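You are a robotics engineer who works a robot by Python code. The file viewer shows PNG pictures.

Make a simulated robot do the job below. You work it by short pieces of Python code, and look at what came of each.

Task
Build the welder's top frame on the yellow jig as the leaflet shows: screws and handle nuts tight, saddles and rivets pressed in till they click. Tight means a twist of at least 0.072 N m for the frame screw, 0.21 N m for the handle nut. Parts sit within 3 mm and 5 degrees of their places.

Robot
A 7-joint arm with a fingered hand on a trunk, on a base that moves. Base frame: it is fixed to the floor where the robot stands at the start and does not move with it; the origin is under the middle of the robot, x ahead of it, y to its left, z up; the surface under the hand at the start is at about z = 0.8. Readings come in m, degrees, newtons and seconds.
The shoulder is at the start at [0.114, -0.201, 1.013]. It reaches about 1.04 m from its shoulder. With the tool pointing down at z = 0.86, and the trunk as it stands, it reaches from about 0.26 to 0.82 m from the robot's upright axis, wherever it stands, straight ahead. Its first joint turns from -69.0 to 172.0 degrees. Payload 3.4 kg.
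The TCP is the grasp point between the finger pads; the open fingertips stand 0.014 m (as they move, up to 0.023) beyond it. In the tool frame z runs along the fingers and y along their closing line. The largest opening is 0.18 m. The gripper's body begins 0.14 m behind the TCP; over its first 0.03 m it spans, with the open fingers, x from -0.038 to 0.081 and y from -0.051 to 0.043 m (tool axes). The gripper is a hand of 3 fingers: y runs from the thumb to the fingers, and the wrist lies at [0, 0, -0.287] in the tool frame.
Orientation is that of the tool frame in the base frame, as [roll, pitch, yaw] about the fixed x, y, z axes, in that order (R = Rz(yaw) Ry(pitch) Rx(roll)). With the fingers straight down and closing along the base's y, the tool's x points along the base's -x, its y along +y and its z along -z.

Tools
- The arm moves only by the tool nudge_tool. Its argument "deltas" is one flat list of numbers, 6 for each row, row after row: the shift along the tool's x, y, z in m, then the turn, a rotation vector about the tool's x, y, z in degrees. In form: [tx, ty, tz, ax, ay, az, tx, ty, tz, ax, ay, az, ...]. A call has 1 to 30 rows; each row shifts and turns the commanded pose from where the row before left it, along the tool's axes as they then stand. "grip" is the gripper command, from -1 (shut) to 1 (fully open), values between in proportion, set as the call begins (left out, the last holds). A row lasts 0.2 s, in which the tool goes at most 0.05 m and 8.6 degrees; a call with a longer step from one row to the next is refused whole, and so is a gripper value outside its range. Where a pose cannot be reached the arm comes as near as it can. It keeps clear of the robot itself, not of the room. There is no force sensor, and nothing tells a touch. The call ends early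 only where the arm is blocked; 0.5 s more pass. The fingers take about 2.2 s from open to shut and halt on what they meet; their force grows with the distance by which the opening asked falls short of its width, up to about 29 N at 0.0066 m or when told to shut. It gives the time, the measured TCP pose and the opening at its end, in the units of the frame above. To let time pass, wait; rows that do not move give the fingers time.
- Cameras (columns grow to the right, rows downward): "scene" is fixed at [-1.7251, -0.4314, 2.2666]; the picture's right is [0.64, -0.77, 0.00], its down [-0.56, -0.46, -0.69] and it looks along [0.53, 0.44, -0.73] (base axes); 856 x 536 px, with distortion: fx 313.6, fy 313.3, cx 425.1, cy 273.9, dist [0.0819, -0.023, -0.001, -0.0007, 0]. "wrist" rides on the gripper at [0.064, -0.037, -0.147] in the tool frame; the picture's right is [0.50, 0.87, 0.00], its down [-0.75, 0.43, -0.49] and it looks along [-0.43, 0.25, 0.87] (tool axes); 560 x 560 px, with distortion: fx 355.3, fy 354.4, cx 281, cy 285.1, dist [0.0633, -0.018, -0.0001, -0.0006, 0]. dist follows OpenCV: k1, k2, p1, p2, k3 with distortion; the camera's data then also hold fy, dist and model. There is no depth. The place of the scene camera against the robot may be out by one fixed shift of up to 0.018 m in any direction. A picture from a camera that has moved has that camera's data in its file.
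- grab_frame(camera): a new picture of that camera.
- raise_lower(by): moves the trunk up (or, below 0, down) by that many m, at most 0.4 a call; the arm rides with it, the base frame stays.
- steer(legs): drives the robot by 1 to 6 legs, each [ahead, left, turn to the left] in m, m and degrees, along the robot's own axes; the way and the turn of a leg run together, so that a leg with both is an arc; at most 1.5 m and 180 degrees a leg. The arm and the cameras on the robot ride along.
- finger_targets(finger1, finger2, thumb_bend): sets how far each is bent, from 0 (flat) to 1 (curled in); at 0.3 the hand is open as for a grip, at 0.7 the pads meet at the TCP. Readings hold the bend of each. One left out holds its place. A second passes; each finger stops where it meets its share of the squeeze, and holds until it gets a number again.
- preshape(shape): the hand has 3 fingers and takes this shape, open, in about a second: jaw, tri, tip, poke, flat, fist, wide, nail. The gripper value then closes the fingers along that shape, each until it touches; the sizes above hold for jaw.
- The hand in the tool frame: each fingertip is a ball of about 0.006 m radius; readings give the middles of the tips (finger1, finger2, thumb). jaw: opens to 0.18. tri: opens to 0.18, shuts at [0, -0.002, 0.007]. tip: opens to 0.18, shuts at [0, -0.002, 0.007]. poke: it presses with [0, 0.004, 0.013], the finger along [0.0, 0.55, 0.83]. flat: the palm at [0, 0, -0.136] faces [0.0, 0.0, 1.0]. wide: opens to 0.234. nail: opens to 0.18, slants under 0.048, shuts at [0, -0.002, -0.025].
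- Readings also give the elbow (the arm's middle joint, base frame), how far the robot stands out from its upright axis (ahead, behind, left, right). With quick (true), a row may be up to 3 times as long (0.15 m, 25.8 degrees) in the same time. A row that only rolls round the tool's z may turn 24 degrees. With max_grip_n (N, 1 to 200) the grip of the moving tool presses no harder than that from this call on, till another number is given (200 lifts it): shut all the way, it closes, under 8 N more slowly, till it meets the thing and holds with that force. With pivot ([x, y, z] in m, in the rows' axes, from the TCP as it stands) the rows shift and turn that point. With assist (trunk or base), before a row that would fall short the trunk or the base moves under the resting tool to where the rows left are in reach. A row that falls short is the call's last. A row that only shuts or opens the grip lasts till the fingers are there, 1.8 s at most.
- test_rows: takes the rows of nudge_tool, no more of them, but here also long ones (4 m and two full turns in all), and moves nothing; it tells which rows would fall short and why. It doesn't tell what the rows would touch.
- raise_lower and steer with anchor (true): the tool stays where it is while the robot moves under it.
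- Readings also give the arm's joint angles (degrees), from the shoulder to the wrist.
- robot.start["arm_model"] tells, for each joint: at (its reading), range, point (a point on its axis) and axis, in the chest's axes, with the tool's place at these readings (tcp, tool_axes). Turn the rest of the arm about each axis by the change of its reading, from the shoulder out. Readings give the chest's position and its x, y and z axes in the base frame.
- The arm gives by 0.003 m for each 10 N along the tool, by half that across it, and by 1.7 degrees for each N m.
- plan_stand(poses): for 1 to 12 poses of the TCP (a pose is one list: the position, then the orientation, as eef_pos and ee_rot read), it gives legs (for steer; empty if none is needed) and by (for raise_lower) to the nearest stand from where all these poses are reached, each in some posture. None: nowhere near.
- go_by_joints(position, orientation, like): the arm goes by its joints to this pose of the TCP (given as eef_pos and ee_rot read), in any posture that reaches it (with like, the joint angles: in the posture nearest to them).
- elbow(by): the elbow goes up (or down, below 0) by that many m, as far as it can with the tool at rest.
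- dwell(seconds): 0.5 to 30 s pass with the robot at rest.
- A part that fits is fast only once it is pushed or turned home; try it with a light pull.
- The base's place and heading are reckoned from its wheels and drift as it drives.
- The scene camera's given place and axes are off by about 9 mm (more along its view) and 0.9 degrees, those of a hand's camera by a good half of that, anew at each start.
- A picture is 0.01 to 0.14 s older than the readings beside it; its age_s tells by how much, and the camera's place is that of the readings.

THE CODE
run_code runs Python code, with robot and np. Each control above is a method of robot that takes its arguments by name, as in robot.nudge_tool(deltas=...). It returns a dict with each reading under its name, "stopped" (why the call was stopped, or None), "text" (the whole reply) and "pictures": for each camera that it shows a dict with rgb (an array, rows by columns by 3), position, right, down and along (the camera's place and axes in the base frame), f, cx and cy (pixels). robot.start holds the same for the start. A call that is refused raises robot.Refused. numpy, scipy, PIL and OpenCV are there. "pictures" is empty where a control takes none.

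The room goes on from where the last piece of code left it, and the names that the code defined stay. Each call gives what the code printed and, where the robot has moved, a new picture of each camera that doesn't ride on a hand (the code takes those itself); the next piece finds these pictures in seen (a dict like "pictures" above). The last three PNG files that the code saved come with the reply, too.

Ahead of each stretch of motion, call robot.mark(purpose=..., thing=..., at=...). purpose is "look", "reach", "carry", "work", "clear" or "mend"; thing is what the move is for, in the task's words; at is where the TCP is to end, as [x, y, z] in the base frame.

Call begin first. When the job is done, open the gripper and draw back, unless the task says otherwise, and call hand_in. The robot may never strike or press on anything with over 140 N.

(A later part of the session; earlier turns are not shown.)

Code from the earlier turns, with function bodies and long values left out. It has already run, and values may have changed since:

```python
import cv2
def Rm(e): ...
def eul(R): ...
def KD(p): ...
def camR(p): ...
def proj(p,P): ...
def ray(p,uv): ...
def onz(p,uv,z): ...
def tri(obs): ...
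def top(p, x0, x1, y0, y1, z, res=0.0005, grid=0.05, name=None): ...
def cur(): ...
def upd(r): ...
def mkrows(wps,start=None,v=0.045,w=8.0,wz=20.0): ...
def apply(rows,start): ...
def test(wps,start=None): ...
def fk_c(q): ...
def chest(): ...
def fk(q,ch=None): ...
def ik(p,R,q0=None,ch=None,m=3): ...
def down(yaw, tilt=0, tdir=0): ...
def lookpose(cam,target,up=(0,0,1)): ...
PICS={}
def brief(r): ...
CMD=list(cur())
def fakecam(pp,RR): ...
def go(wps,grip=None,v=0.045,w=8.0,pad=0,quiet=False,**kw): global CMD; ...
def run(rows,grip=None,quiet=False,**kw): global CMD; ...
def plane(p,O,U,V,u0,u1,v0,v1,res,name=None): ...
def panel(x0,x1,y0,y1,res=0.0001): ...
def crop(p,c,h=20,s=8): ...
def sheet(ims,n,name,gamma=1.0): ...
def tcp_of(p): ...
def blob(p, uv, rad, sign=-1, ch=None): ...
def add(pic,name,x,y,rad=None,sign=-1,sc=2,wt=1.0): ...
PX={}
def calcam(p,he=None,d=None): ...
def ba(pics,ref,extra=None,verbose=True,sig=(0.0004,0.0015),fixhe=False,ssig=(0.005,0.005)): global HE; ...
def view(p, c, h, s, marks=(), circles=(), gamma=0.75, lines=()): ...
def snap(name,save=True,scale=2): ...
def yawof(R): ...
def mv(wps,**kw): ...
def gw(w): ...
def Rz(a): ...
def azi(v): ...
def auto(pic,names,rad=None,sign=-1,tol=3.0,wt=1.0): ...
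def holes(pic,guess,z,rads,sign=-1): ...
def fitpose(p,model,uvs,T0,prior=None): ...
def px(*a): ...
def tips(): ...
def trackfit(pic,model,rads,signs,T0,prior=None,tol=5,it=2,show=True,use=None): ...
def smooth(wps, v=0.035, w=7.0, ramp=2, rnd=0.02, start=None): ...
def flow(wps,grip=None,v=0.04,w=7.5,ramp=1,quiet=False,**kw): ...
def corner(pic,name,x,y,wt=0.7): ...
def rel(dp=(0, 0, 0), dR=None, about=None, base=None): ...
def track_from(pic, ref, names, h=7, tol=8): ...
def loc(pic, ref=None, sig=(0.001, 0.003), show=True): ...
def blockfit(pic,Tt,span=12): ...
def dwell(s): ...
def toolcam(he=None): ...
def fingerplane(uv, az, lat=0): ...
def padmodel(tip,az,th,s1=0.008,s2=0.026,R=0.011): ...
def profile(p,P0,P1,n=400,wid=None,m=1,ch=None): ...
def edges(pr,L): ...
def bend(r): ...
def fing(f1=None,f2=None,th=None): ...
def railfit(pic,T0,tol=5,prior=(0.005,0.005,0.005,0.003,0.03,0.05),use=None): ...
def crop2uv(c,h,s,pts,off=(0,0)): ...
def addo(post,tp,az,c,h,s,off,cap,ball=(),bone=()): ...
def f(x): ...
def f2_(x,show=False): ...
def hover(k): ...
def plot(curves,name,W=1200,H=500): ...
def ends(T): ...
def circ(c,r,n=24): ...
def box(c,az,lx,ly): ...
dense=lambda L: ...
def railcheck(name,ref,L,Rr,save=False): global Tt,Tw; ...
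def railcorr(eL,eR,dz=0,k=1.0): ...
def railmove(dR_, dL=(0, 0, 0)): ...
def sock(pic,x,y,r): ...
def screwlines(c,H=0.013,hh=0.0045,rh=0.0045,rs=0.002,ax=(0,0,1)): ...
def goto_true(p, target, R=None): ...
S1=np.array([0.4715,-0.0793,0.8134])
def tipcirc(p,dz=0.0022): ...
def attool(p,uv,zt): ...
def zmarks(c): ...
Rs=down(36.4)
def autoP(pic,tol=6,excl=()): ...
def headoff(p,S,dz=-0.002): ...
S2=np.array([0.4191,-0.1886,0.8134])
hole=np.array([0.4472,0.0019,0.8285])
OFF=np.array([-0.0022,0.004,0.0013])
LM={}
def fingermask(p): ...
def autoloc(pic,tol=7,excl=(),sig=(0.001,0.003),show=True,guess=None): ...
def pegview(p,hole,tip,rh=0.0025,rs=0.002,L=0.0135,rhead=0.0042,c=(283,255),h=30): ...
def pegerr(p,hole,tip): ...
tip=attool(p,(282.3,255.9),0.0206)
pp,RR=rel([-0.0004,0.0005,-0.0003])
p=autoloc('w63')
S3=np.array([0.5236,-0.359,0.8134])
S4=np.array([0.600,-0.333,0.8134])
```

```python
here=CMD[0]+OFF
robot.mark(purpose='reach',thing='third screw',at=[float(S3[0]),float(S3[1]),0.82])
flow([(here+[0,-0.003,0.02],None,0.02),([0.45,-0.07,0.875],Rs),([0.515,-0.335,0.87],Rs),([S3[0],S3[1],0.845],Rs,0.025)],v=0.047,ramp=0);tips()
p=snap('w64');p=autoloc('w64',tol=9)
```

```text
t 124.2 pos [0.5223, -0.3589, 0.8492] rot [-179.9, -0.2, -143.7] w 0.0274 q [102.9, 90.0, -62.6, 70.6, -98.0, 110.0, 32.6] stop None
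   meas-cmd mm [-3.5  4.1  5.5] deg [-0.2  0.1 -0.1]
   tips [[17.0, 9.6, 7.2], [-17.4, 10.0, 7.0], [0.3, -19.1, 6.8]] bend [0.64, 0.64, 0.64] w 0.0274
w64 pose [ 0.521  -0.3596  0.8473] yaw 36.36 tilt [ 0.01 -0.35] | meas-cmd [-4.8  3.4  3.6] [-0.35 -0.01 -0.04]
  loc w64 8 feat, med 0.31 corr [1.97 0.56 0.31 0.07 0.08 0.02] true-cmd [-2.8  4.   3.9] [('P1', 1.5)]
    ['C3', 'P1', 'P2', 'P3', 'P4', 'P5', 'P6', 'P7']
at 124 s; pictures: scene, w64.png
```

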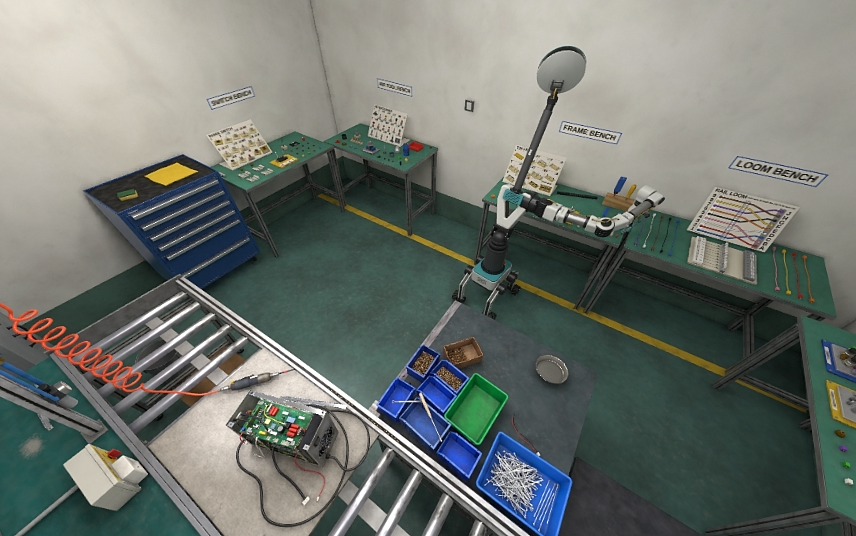

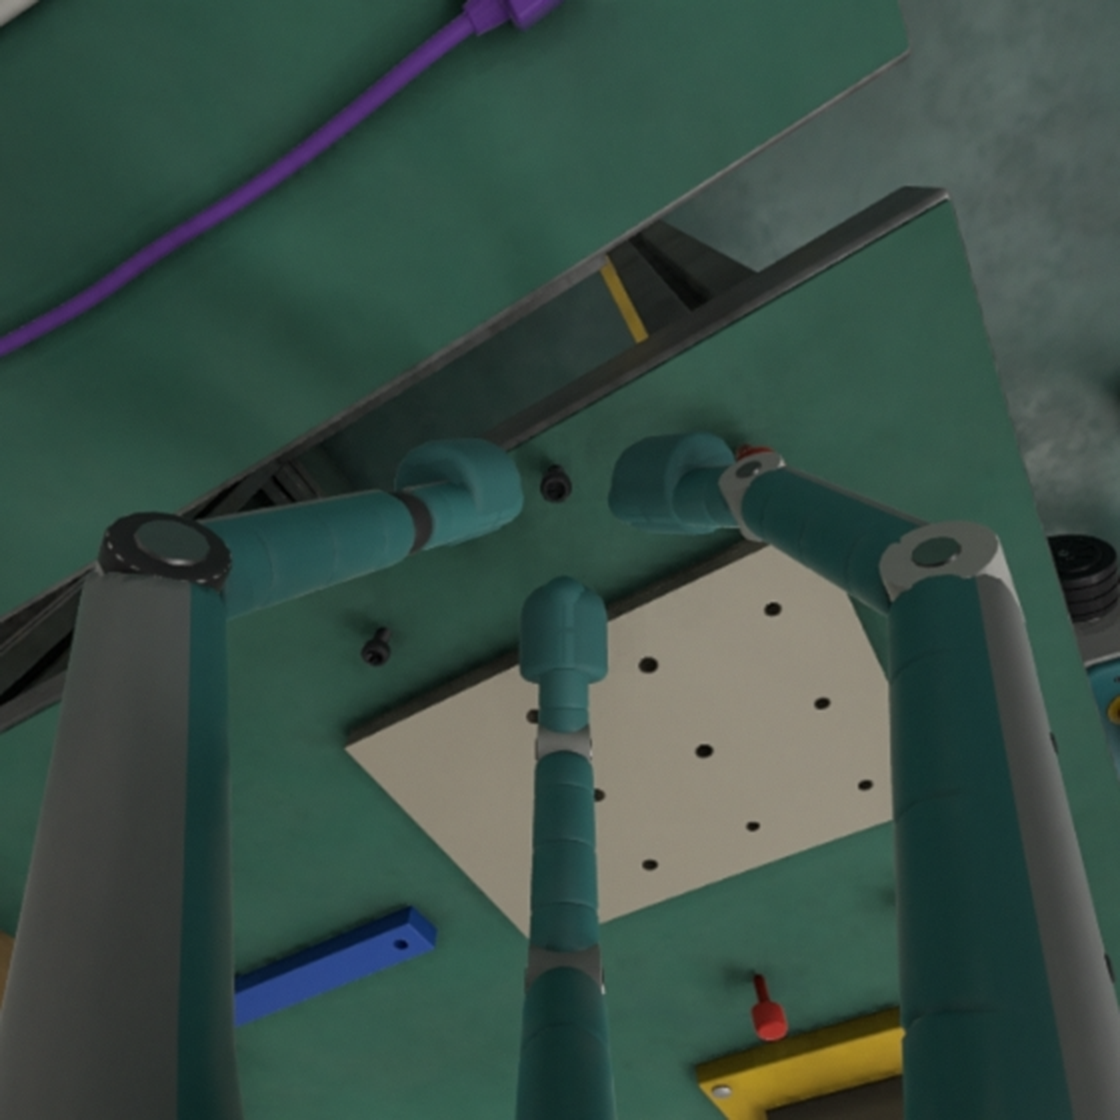

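```python
def render(p,parts,c,h,S=4):
    n=2*h*S;m=np.zeros((n*2,n*2),np.uint8)
    for P in parts:
        u=(proj(p,P)-(np.array(c)-h))*S*2+0.5;hull=cv2.convexHull(np.round(u*16).astype(np.int32));cv2.fillConvexPoly(m,hull,255,cv2.LINE_AA,4)
    m=cv2.resize(m,(n,n),interpolation=cv2.INTER_AREA).astype(np.float32)/255
    return cv2.GaussianBlur(m,(0,0),1.1*S)
def patch(p,c,h,S=4):
    xs=np.arange(2*h*S)/S;X,Y=np.meshgrid(c[0]-h+xs,c[1]-h+xs)
    return cv2.remap(p['rgb'].astype(np.float32),X.astype(np.float32),Y.astype(np.float32),cv2.INTER_CUBIC,borderMode=cv2.BORDER_REPLICATE)
def screwparts(c):
    c=np.array(c);z=lambda d:c-[0,0,d]
    return [np.vstack([circ(c,0.0036),circ(z(0.0007),0.0042),circ(z(0.004),0.0042)]),np.vstack([circ(z(0.004),0.002),circ(z(0.013),0.002),circ(z(0.0135),0.0016)])]
def greenness(I): return (I[...,1]-I[...,0])/(I.sum(2)+30)
def silfit(p,partsf,x0,h=16,feat=greenness,step=None,w=None):
    x0=np.array(x0,float);c=proj(p,np.vstack(partsf(x0))).mean(0);I=feat(patch(p,c,h))
    W=np.ones_like(I) if w is None else w(c,h)
    def f(x):
        m=render(p,partsf(x),c,h);A=np.c_[m.ravel(),np.ones(m.size)]*W.reshape(-1,1);b=I.ravel()*W.ravel();co=np.linalg.lstsq(A,b,rcond=None)[0];return A@co-b
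    x=x0.copy();step=np.array(step if step is not None else [0.0002]*len(x0))
    for it in range(12):
        r0=f(x);J=np.stack([(f(x+np.eye(len(x))[i]*step)-f(x-np.eye(len(x))[i]*step))/2 for i in range(len(x))],1)
        d=np.clip(np.linalg.lstsq(J,-r0,rcond=None)[0],-4,4);x=x+d*step
        if abs(d).max()<0.05: break
    return x
def fitscrew(p,S,h=15): 
    x=silfit(p,lambda x:screwparts([x[0],x[1],0.8134]),S[:2],h);return np.r_[x,0.8134]
print('check s2',fitscrew(PICS['w57']['cal'],S2),fitscrew(PICS['w58']['cal'],S2),fitscrew(PICS['w49']['cal'],S2,22),'s1',fitscrew(PICS['w49']['cal'],S1),fitscrew(PICS['w19']['cal'],S1,18))
p=PICS['w64']['cal'];S3=fitscrew(p,onz(p,px(556,487),0.8134)[0]);S4=fitscrew(p,onz(p,px(375,654),0.8134)[0]);print(S3,S4)
sheet([view(p,proj(p,S-[0,0,0.005])[0],18,14,lines=screwlines(S,0.0135,0.004,0.0042),gamma=0.5) for S in (S3,S4)],2,'a.png')
```

```text
check s2 [ 0.4193 -0.1884  0.8134] [ 0.4193 -0.1883  0.8134] [ 0.4188 -0.1884  0.8134] s1 [ 0.4716 -0.078   0.8134] [ 0.4717 -0.0786  0.8134]
[ 0.5244 -0.3618  0.8134] [ 0.6012 -0.3316  0.8134]
at 124 s; pictures: a.png
```

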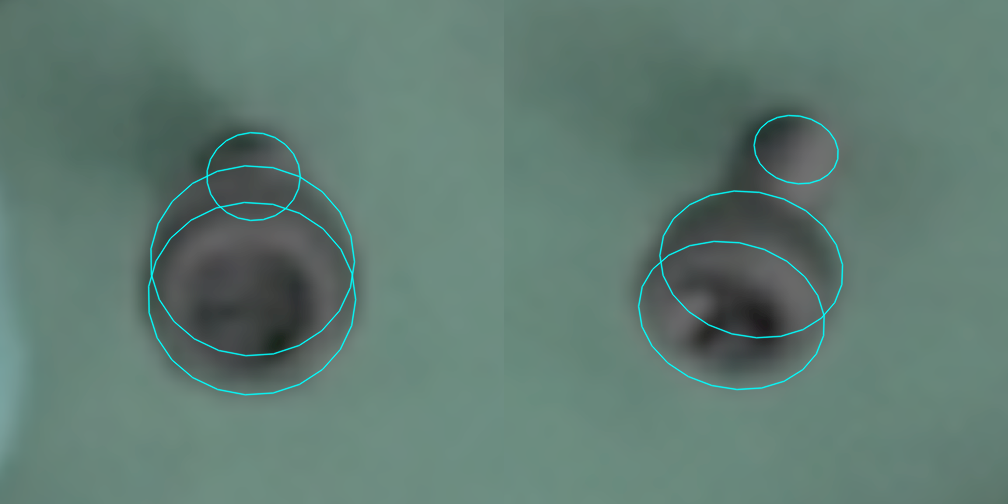

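```python
HS=np.array([0.0008,0.0,0.0086])
def pickscrew(S,p,names,ref):
    a,R=p['pose'];pp,RR=goto_true(p,S+[0,0,-0.002]-R@HS);flow([(pp,RR,0.008)],ramp=0)
    for nm in names[:2]:
        p=snap(nm,False);p=loc(nm,ref);S=fitscrew(p,S,13);o=headoff(p,S);a,R=p['pose']
        ok=np.linalg.norm((o-HS)[:2])<0.0009 and abs(o[2]-HS[2])<0.0011
        if ok or nm==names[1]: break
        pp,RR=rel(R@(o-HS));flow([(pp,RR,0.002)],ramp=0)
    ims=[view(p,(283,268),45,7,lines=screwlines(S,0.0135,0.004,0.0042),circles=tipcirc(p),gamma=0.55)]
    if ok:
        run(np.zeros((1,6)),grip=-1,max_grip_n=3);tips()
        p=snap(names[2],False);p=loc(names[2],ref);o=headoff(p,S);ims.append(view(p,(283,262),35,9,lines=screwlines(S,0.0135,0.004,0.0042),gamma=0.5))
    sheet(ims,2,'a.png');return ok,o
ok,o=pickscrew(S3,p,['w65','w66','w67'],'w64');print(ok)
```

```text
t 125.5 pos [0.525, -0.3609, 0.8188] rot [-179.6, -0.1, -143.7] w 0.0274 q [99.9, 91.1, -64.6, 71.3, -95.9, 105.2, 32.9] stop None
   meas-cmd mm [-2.8  4.4  2.7] deg [-0.38 -0.16 -0.1 ]
w65 pose [ 0.5244 -0.3609  0.8187] yaw 36.42 tilt [ 0.05 -0.55] | meas-cmd [-3.4  4.4  2.6] [-0.55 -0.05  0.02]
  loc w65 6 feat, med 0.07 corr [ 0.56 -0.48  0.52  0.08 -0.01 -0.05] true-cmd [-2.9  3.9  3.1] []
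  part in tool [0.6 0.1 7.8]
t 126.9 pos [0.5254, -0.3612, 0.8192] rot [-179.6, 0.0, -143.7] w 0.006 q [99.9, 91.0, -64.6, 71.2, -95.9, 105.2, 32.8] stop None
   meas-cmd mm [-2.4  4.1  3.1] deg [-0.32 -0.24 -0.1 ]
   tips [[7.2, 4.4, 6.4], [-8.4, 5.3, 7.4], [0.2, -9.3, 6.7]] bend [0.69, 0.68, 0.68] w 0.006
w67 pose [ 0.5248 -0.3612  0.819 ] yaw 36.41 tilt [ 0.1  -0.54] | meas-cmd [-3.   4.1  2.9] [-0.54 -0.1   0.01]
  loc w67 5 feat, med 0.07 corr [ 0.52 -0.54  0.46  0.08 -0.   -0.06] true-cmd [-2.5  3.6  3.4] []
  part in tool [0.7 0.6 8.1]
True
at 127 s; pictures: scene, a.png
```

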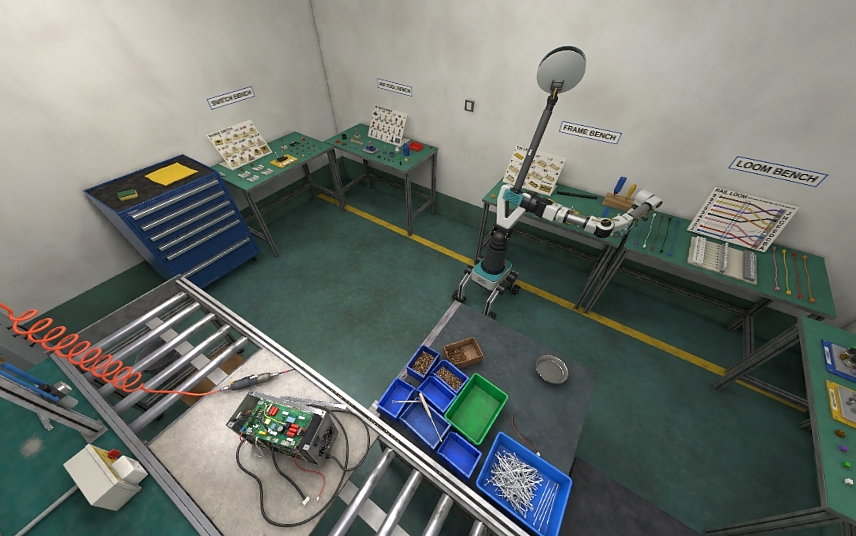

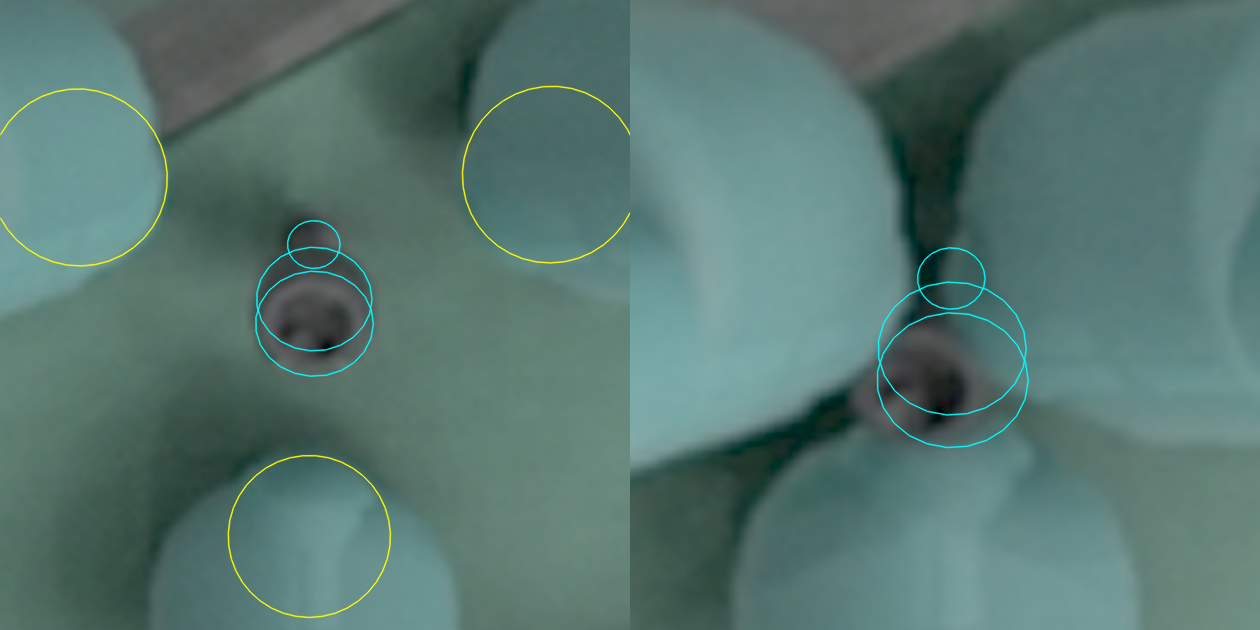

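```python
uN=PX['Nd']-PX['Nf'];uN/=np.linalg.norm(uN);hole=PX['Nh']+uN*0.2743;print(hole,PX['LhN'],PX['Nb'])
hole=np.array([0.4162,0.2743,0.8285]);tip=np.array([0.0003,0.0,0.0196])
OFF=np.array([-0.0022,0.004,0.0008]);tg=hole-Rs@tip+[0,0,0.0035]
here=CMD[0]+OFF
robot.mark(purpose='carry',thing='third screw',at=[float(tg[0]),float(tg[1]),0.845])
flow([(here+[0,0,0.016],None,0.008),([0.515,-0.32,0.865],Rs),([0.435,-0.03,0.885],Rs),([0.417,0.25,0.872],Rs),(tg,Rs,0.02)],v=0.04,ramp=0);tips()
p=snap('w68');p=autoloc('w68');e=pegerr(p,hole,tip);sheet(pegview(p,hole,tip),2,'a.png')
```

```text
[0.4159 0.2746 0.8271] [0.4164 0.2742 0.8265] [0.4161 0.2741 0.8281]
t 131.5 pos [0.4155, 0.2737, 0.8519] rot [-179.6, -0.1, -143.7] w 0.0052 q [122.2, 33.5, -80.5, 129.2, -70.7, 96.4, 151.1] stop None
   meas-cmd mm [-3.1  3.2  1.1] deg [-0.38 -0.16 -0.1 ]
   tips [[7.2, 4.4, 6.4], [-8.3, 4.4, 6.6], [0.2, -9.3, 6.7]] bend [0.69, 0.69, 0.68] w 0.0052
w68 pose [0.4161 0.2744 0.8521] yaw 36.28 tilt [ 0.17 -0.62] | meas-cmd [-2.5  3.9  1.3] [-0.62 -0.17 -0.12]
  loc w68 3 feat, med 0.17 corr [-0.28  0.47 -0.78  0.02 -0.    0.09] true-cmd [-2.8  4.4  0.5] []
    ['Fd', 'Nd', 'C1']
  tip-hole [-0.52  0.15  3.19]
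at 132 s; pictures: scene, w68.png, a.png
```

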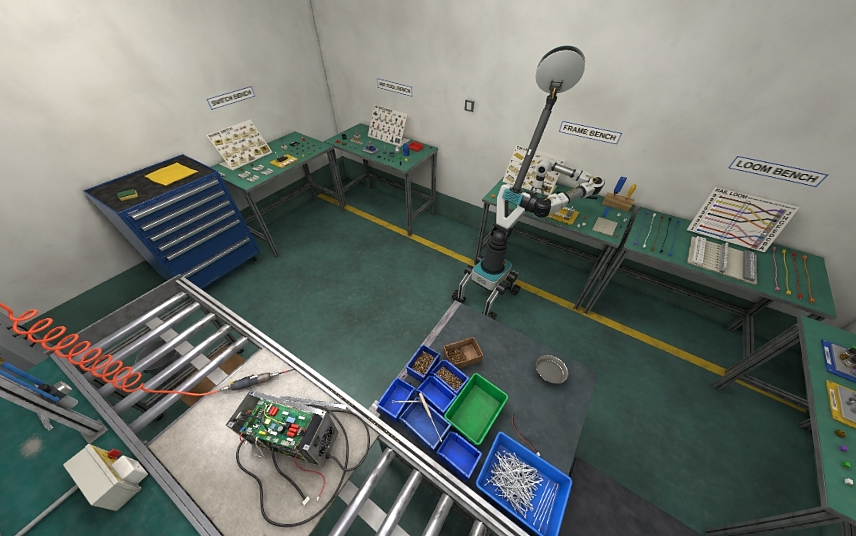

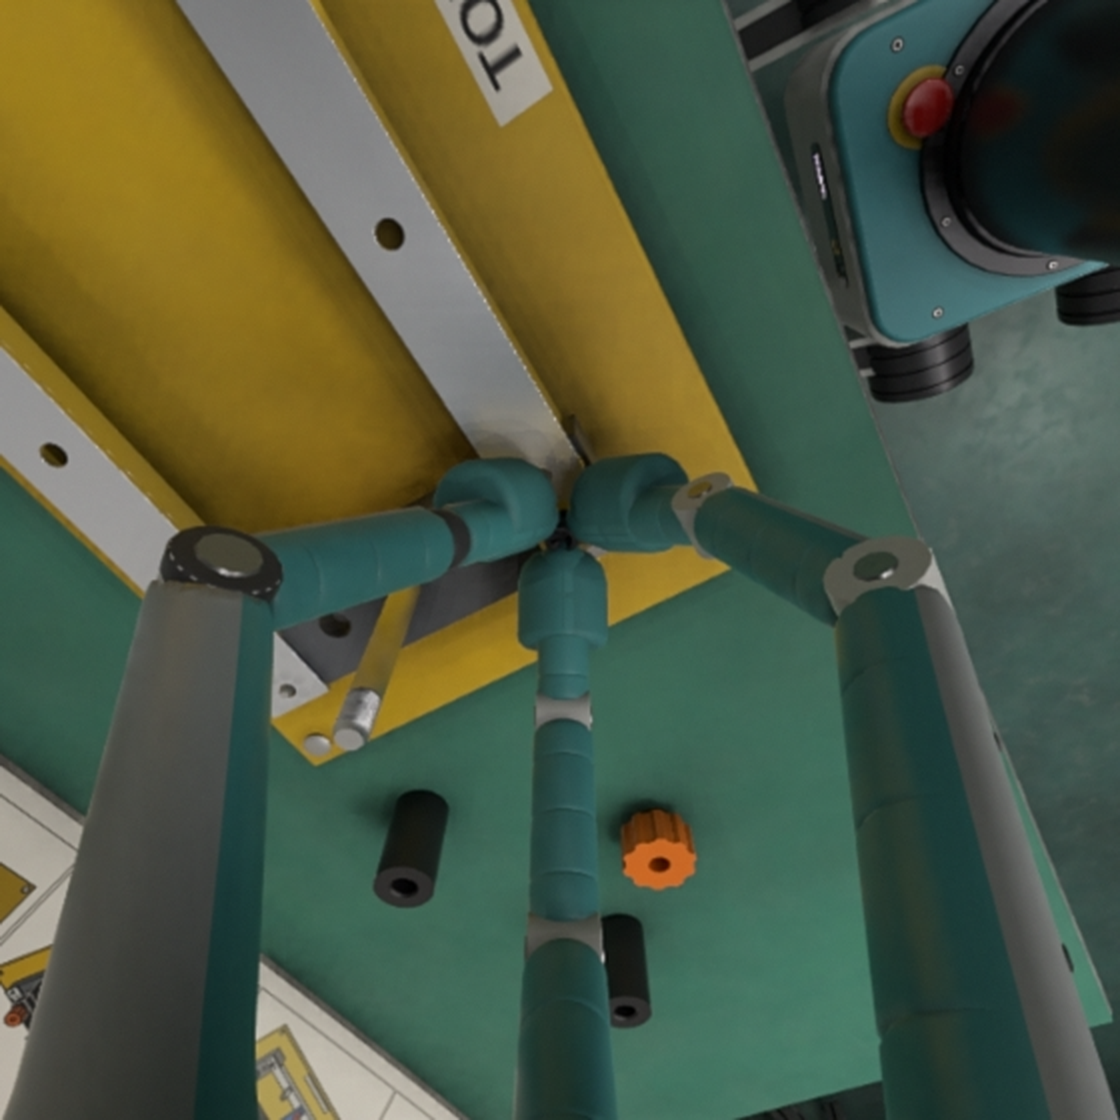

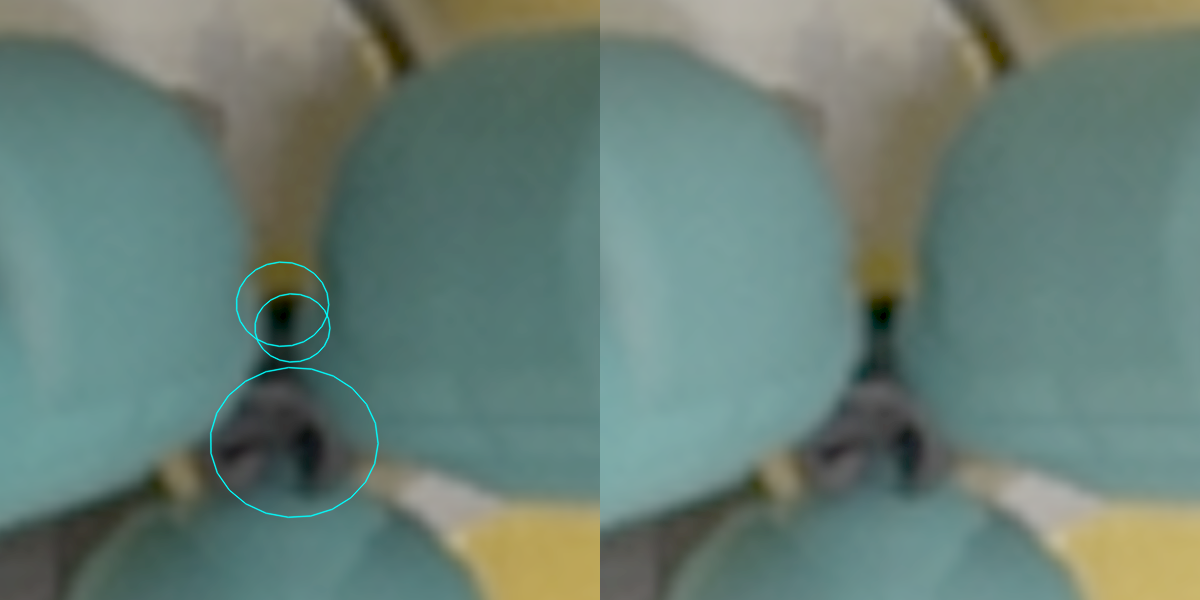

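```python
LM['sp1']=(0.0042,-1,None,0.6);LM['sp2']=(0.0042,-1,None,0.4);LM['nut1']=(0.0036,-1,None,0.4)
add('w68','Lstud',350,738,wt=0.6);add('w68','T3',501,126,wt=0.3);add('w68','T4',553,90,wt=0.3);add('w68','J1',316,766,wt=0.3)
p=autoloc('w68');tip=attool(p,(281.5,258.1),0.0196);print(tip*1000);e=pegerr(p,hole,tip)
pp,RR=rel([-e[0],-e[1],0.0009-e[2]]);flow([(pp,RR,0.002)],ramp=0)
p=snap('w69',False);p=loc('w69','w68');e=pegerr(p,hole,tip);sheet(pegview(p,hole,tip),2,'a.png')
```

```text
loc w68 9 feat, med 0.53 corr [-0.02  0.45 -0.1   0.1   0.34  0.02] true-cmd [-2.5  4.3  1.2] [('T4', 1.4)]
    ['Lstud', 'T3', 'T4', 'J1', 'Fd', 'Nd', 'C1', 'sp1', 'nut1']
[-0.0572 -0.2179 19.6   ]
  tip-hole [0.04 0.2  3.87]
t 132.8 pos [0.4169, 0.274, 0.849] rot [-179.6, 0.0, -143.7] w 0.0056 q [121.9, 33.6, -80.7, 129.3, -71.1, 96.2, 151.1] stop None
   meas-cmd mm [-1.7  3.7  1.2] deg [-0.32 -0.24 -0.1 ]
w69 pose [0.4158 0.2742 0.8492] yaw 36.30 tilt [ 0.13 -0.54] | meas-cmd [-2.8  3.9  1.4] [-0.54 -0.13 -0.1 ]
  loc w69 9 feat, med 0.06 corr [ 0.78  0.33 -0.47  0.08  0.27  0.02] true-cmd [-2.   4.2  0.9] []
  tip-hole [ 0.53 -0.1   0.67]
at 133 s; pictures: scene, a.png
```

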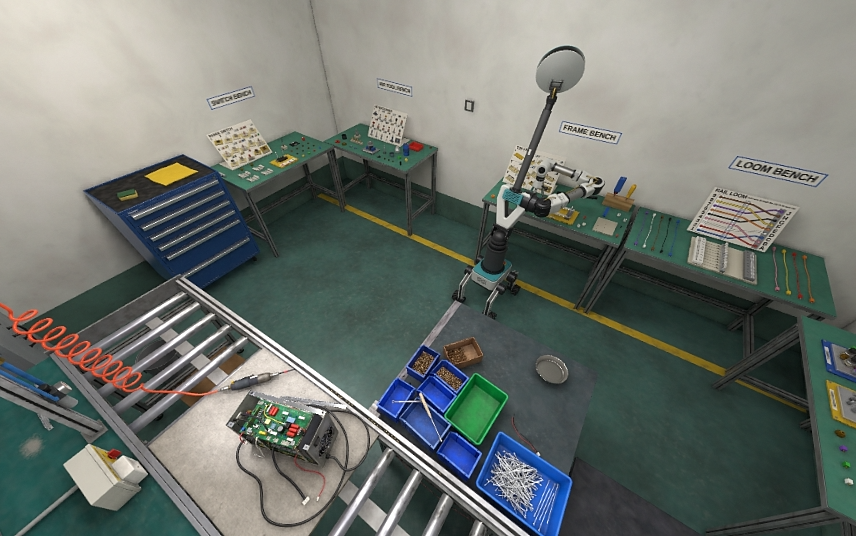

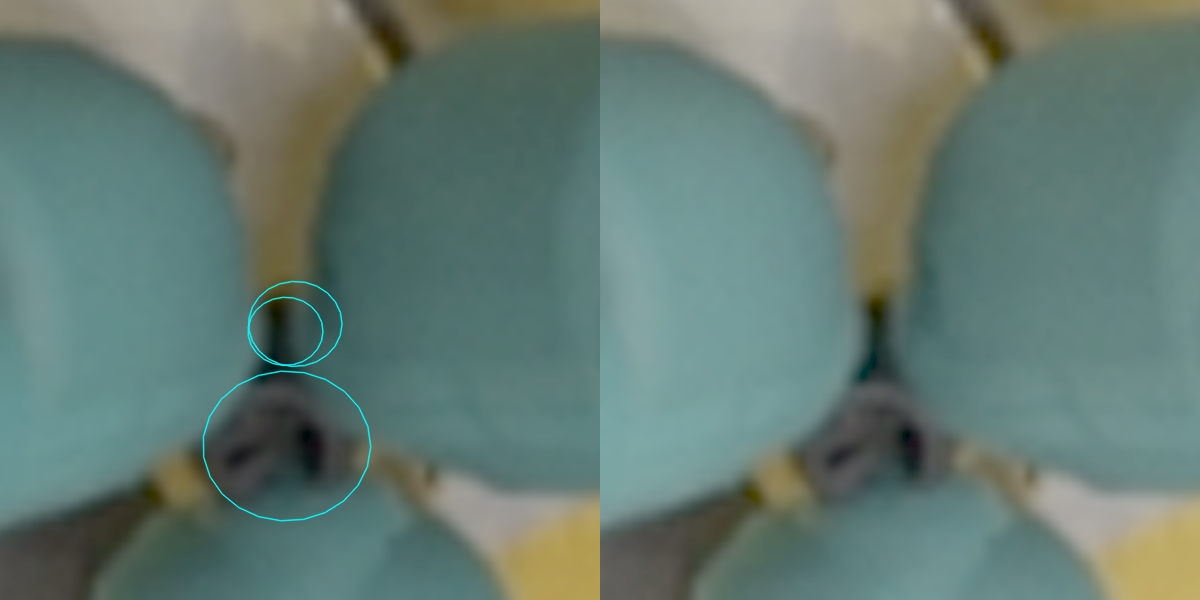

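```python
pp,RR=rel([-0.0006,0.0002,-0.0002]);flow([(pp,RR,0.002),(pp+[0,0,-0.004],RR,0.002)],ramp=0);tips()
p=snap('w70',False);p=loc('w70','w68');e=pegerr(p,hole,tip);sheet(pegview(p,hole,tip),2,'a.png')
```

```text
t 133.7 pos [0.4157, 0.2747, 0.8446] rot [-179.6, 0.0, -143.7] w 0.0056 q [121.5, 33.6, -81.0, 129.5, -71.7, 95.9, 151.2] stop None
   meas-cmd mm [-2.3  4.2  1. ] deg [-0.32 -0.24 -0.1 ]
   tips [[7.8, 4.3, 7.8], [-7.5, 4.3, 7.3], [0.2, -9.3, 6.7]] bend [0.69, 0.69, 0.68] w 0.0056
w70 pose [0.4162 0.2752 0.8448] yaw 36.26 tilt [ 0.28 -0.44] | meas-cmd [-1.8  4.7  1.2] [-0.44 -0.28 -0.14]
  loc w70 9 feat, med 0.08 corr [ 0.59  0.01 -0.18  0.02  0.4   0.07] true-cmd [-1.3  4.7  1. ] []
  tip-hole [ 0.68  0.63 -3.45]
at 134 s; pictures: scene, a.png
```

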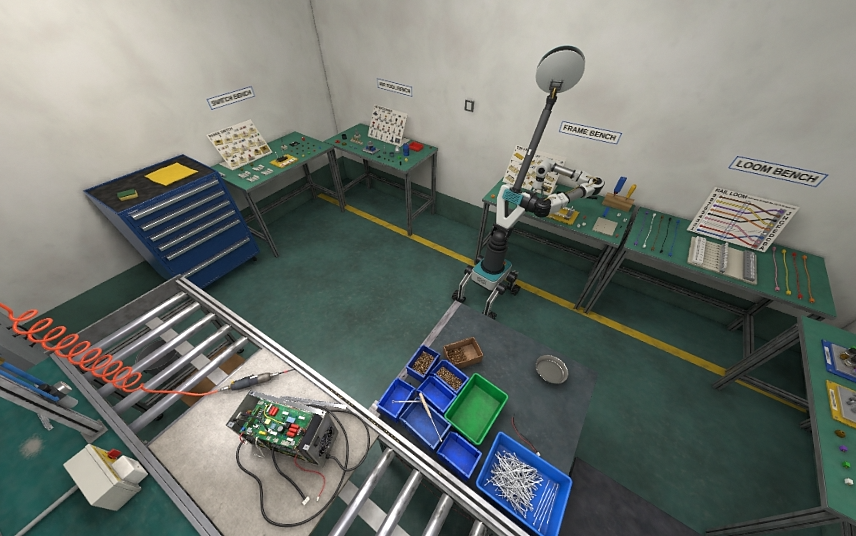

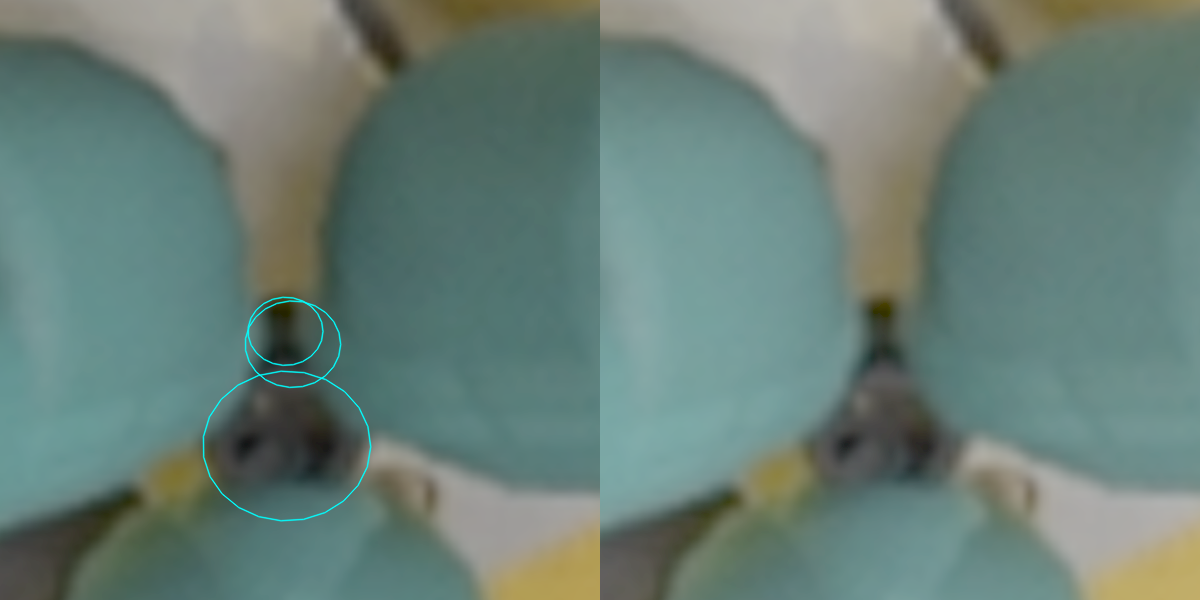

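```python
robot.mark(purpose='clear',thing='third screw',at=[float(pp[0]),float(pp[1]),0.87])
run(np.zeros((1,6)),grip=gw(0.026));tips()
p=snap('w71',False);p=loc('w71','w68');a,R=p['pose']
sheet([view(p,(283,255),30,10,lines=[circ(hole,0.0025)],marks=zmarks(hole),gamma=0.55),view(p,(283,255),30,10,gamma=0.45)],2,'a.png')
```

```text
t 135.3 pos [0.4154, 0.2742, 0.8442] rot [-179.6, 0.0, -143.7] w 0.0262 q [121.5, 33.6, -81.0, 129.7, -71.8, 95.9, 151.3] stop None
   meas-cmd mm [-2.6  3.7  0.6] deg [-0.32 -0.24 -0.1 ]
   tips [[14.1, 7.9, 5.8], [-15.1, 9.6, 6.4], [-0.1, -16.8, 6.3]] bend [0.66, 0.65, 0.64] w 0.0262
w71 pose [0.4151 0.2745 0.8441] yaw 36.21 tilt [ 0.07 -0.51] | meas-cmd [-2.9  4.   0.5] [-0.51 -0.07 -0.19]
  loc w71 9 feat, med 0.29 corr [ 1.32  0.61 -0.14 -0.    0.24  0.04] true-cmd [-1.6  4.7  0.4] [('Nd', 1.2)]
at 135 s; pictures: scene, a.png
```

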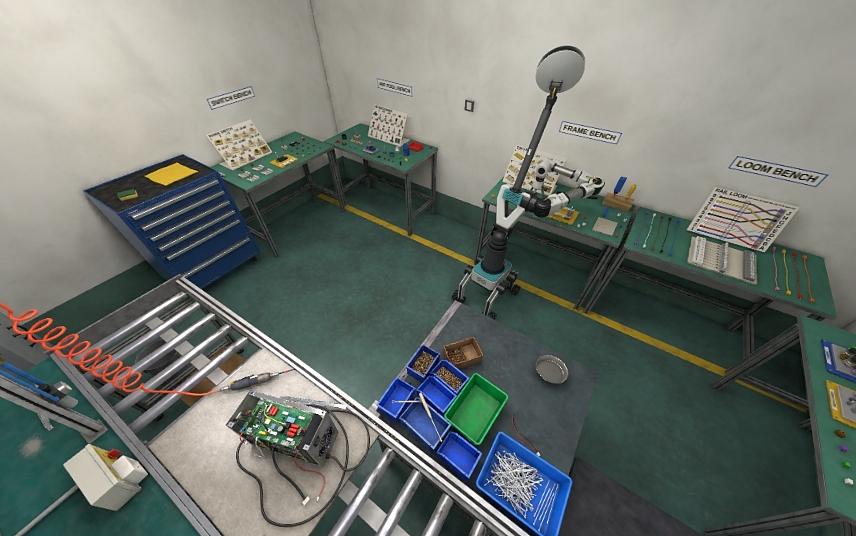

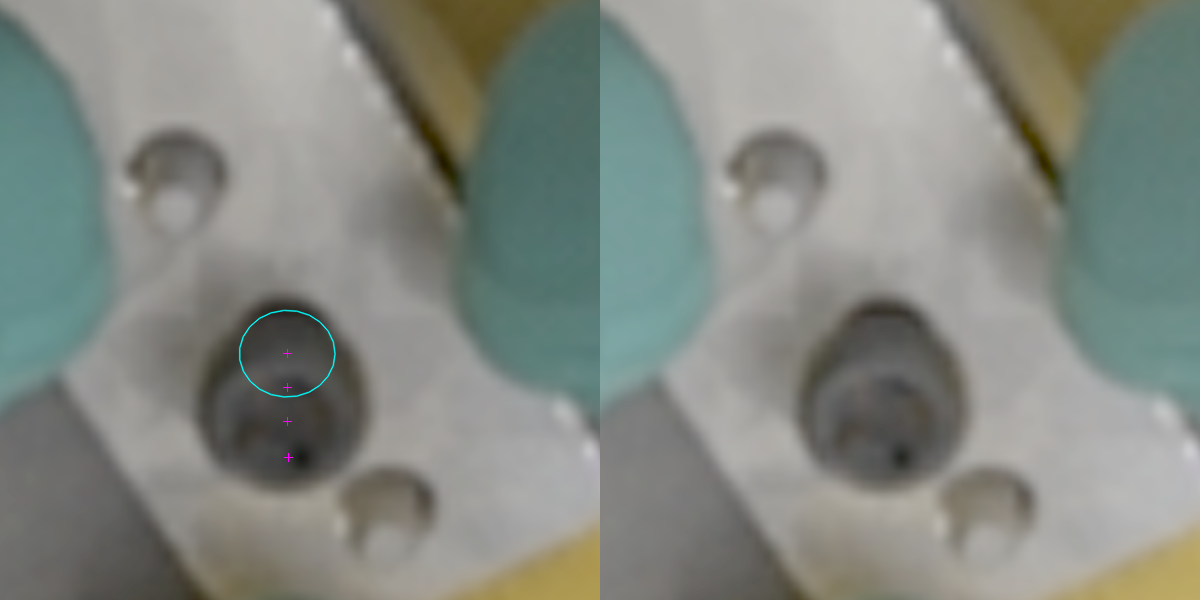

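```python
PX['hLN']=onz(p,(253+28.3,225+34.0),0.8285)[0];print(PX['hLN'])
here=CMD[0]+OFF;Rs=down(96.4)
robot.mark(purpose='reach',thing='fourth screw',at=[float(S4[0]),float(S4[1]),0.82])
flow([(here+[0,-0.003,0.022],None,0.022),([0.44,0.17,0.90],down(45)),([0.50,0.0,0.92],down(65)),([0.59,-0.30,0.875],Rs),([S4[0],S4[1],0.842],Rs,0.025)],v=0.048,ramp=0);tips()
p=snap('w72');p=autoloc('w72',tol=9);S4=fitscrew(p,S4);print(S4)
view(p,proj(p,S4-[0,0,0.005])[0],18,14,lines=screwlines(S4,0.0135,0.004,0.0042),gamma=0.5).save('a.png')
```

```text
[0.4161 0.2735 0.8285]
t 139.5 pos [0.5996, -0.3317, 0.8436] rot [179.7, -0.5, -84.0] w 0.0259 q [115.5, 79.5, -77.1, 62.9, -98.9, 107.9, -24.1] stop None
   meas-cmd mm [-3.8  3.9  2.4] deg [-0.53  0.24 -0.4 ]
   tips [[16.8, 9.8, 7.3], [-17.5, 10.3, 7.2], [0.0, -19.3, 6.8]] bend [0.64, 0.64, 0.64] w 0.0259
w72 pose [ 0.6003 -0.3324  0.8438] yaw 95.93 tilt [ 0.03 -0.44] | meas-cmd [-3.1  3.2  2.6] [-0.44 -0.03 -0.47]
  loc w72 6 feat, med 0.20 corr [-1.39  1.05 -0.73 -0.03 -0.04  0.04] true-cmd [-4.5  4.3  1.9] []
    ['P2', 'P3', 'P6', 'P7', 'P8', 'P10']
[ 0.6014 -0.3312  0.8134]
at 140 s; pictures: scene, w72.png, a.png
```

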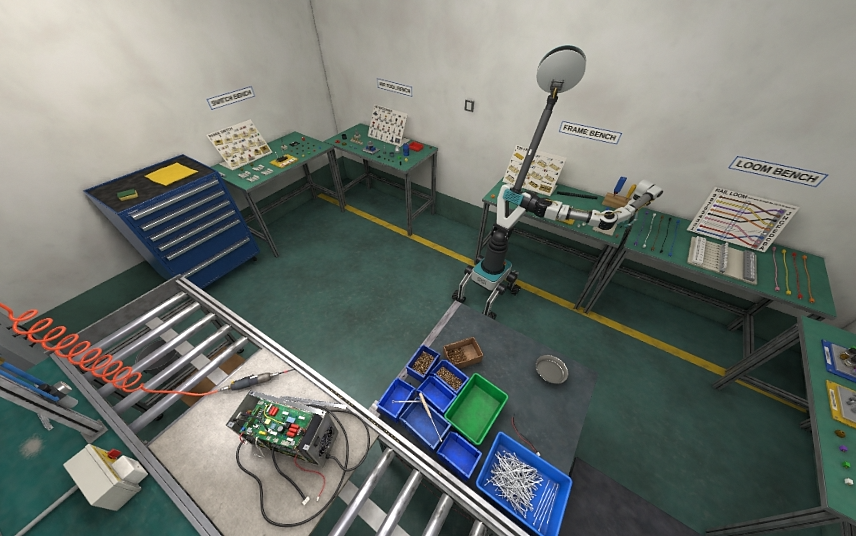

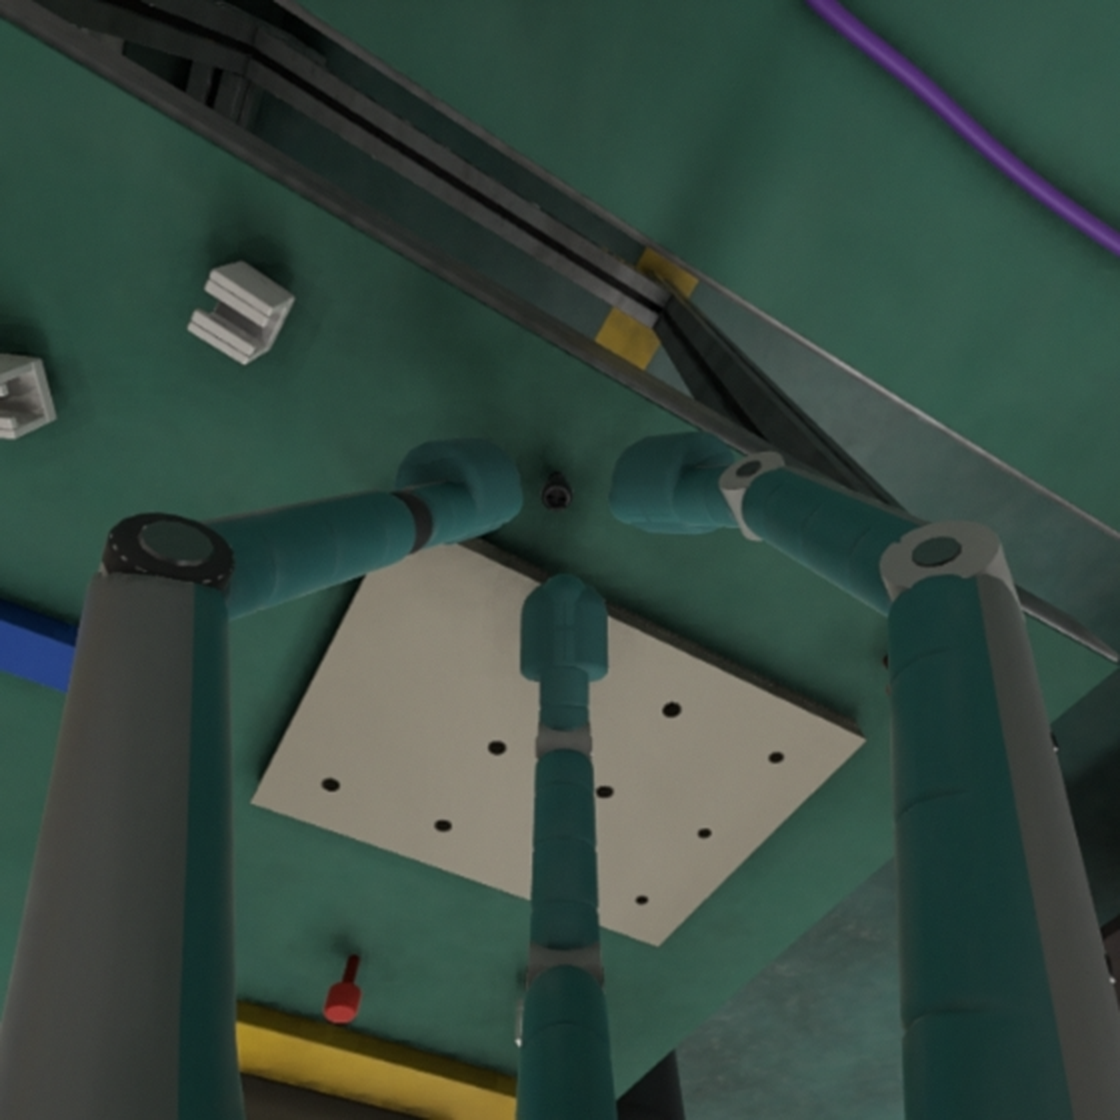

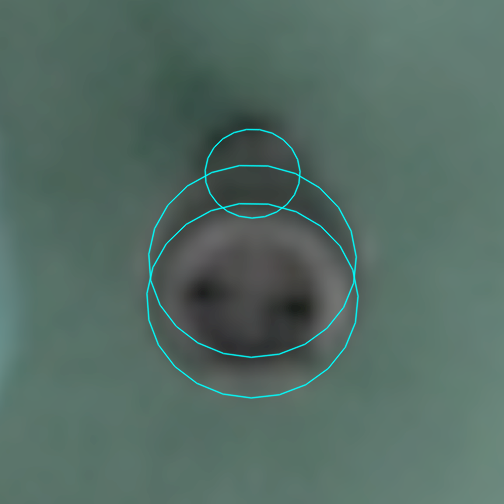

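```python
import inspect
print(cur(), CMD, OFF)
```

```text
(array([ 0.5996, -0.3317,  0.8436]), array([[ 0.1045, -0.9945, -0.0043],
       [-0.9945, -0.1045, -0.0092],
       [ 0.0087,  0.0052, -0.9999]])) [array([ 0.6034, -0.3356,  0.8412]), array([[ 0.1115, -0.9938, -0.    ],
       [-0.9938, -0.1115,  0.    ],
       [ 0.    , -0.    , -1.    ]])] [-0.0022  0.004   0.0008]
at 140 s; pictures: none, as the robot has not moved
```

```python
ok,o=pickscrew(S4,p,['w73','w74','w75'],'w72');print(ok,o)
```

```text
t 140.7 pos [0.6034, -0.3302, 0.8204] rot [179.6, -0.5, -84.0] w 0.0259 q [112.8, 79.9, -77.6, 63.7, -97.6, 104.9, -23.4] stop None
   meas-cmd mm [-2.4  4.4  2.3] deg [-0.54  0.34 -0.4 ]
w73 pose [ 0.602  -0.3298  0.8199] yaw 96.01 tilt [ 0.   -0.37] | meas-cmd [-3.8  4.8  1.8] [-0.37 -0.   -0.39]
  loc w73 6 feat, med 0.07 corr [ 0.07 -0.    0.51 -0.01 -0.   -0.04] true-cmd [-3.8  4.8  2.4] []
  part in tool [1.1 0.8 9. ]
t 142.2 pos [0.6026, -0.3324, 0.8212] rot [179.8, -0.3, -83.9] w 0.0051 q [112.8, 79.8, -77.6, 63.5, -97.6, 104.9, -23.5] stop None
   meas-cmd mm [-3.2  2.2  3.1] deg [-0.32  0.17 -0.3 ]
   tips [[9.0, 5.1, 7.1], [-8.9, 5.5, 7.0], [0.1, -5.7, 5.9]] bend [0.69, 0.68, 0.71] w 0.0051
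w75 pose [ 0.6025 -0.3302  0.8201] yaw 96.01 tilt [ 0.03 -0.34] | meas-cmd [-3.3  4.4  2.1] [-0.34 -0.03 -0.39]
  loc w75 6 feat, med 0.08 corr [ 0.04  0.01  0.51 -0.01  0.01 -0.05] true-cmd [-3.2  4.4  2.6] []
  part in tool [0.7 1.3 9.2]
True [0.0007 0.0013 0.0092]
at 142 s; pictures: scene, a.png
```

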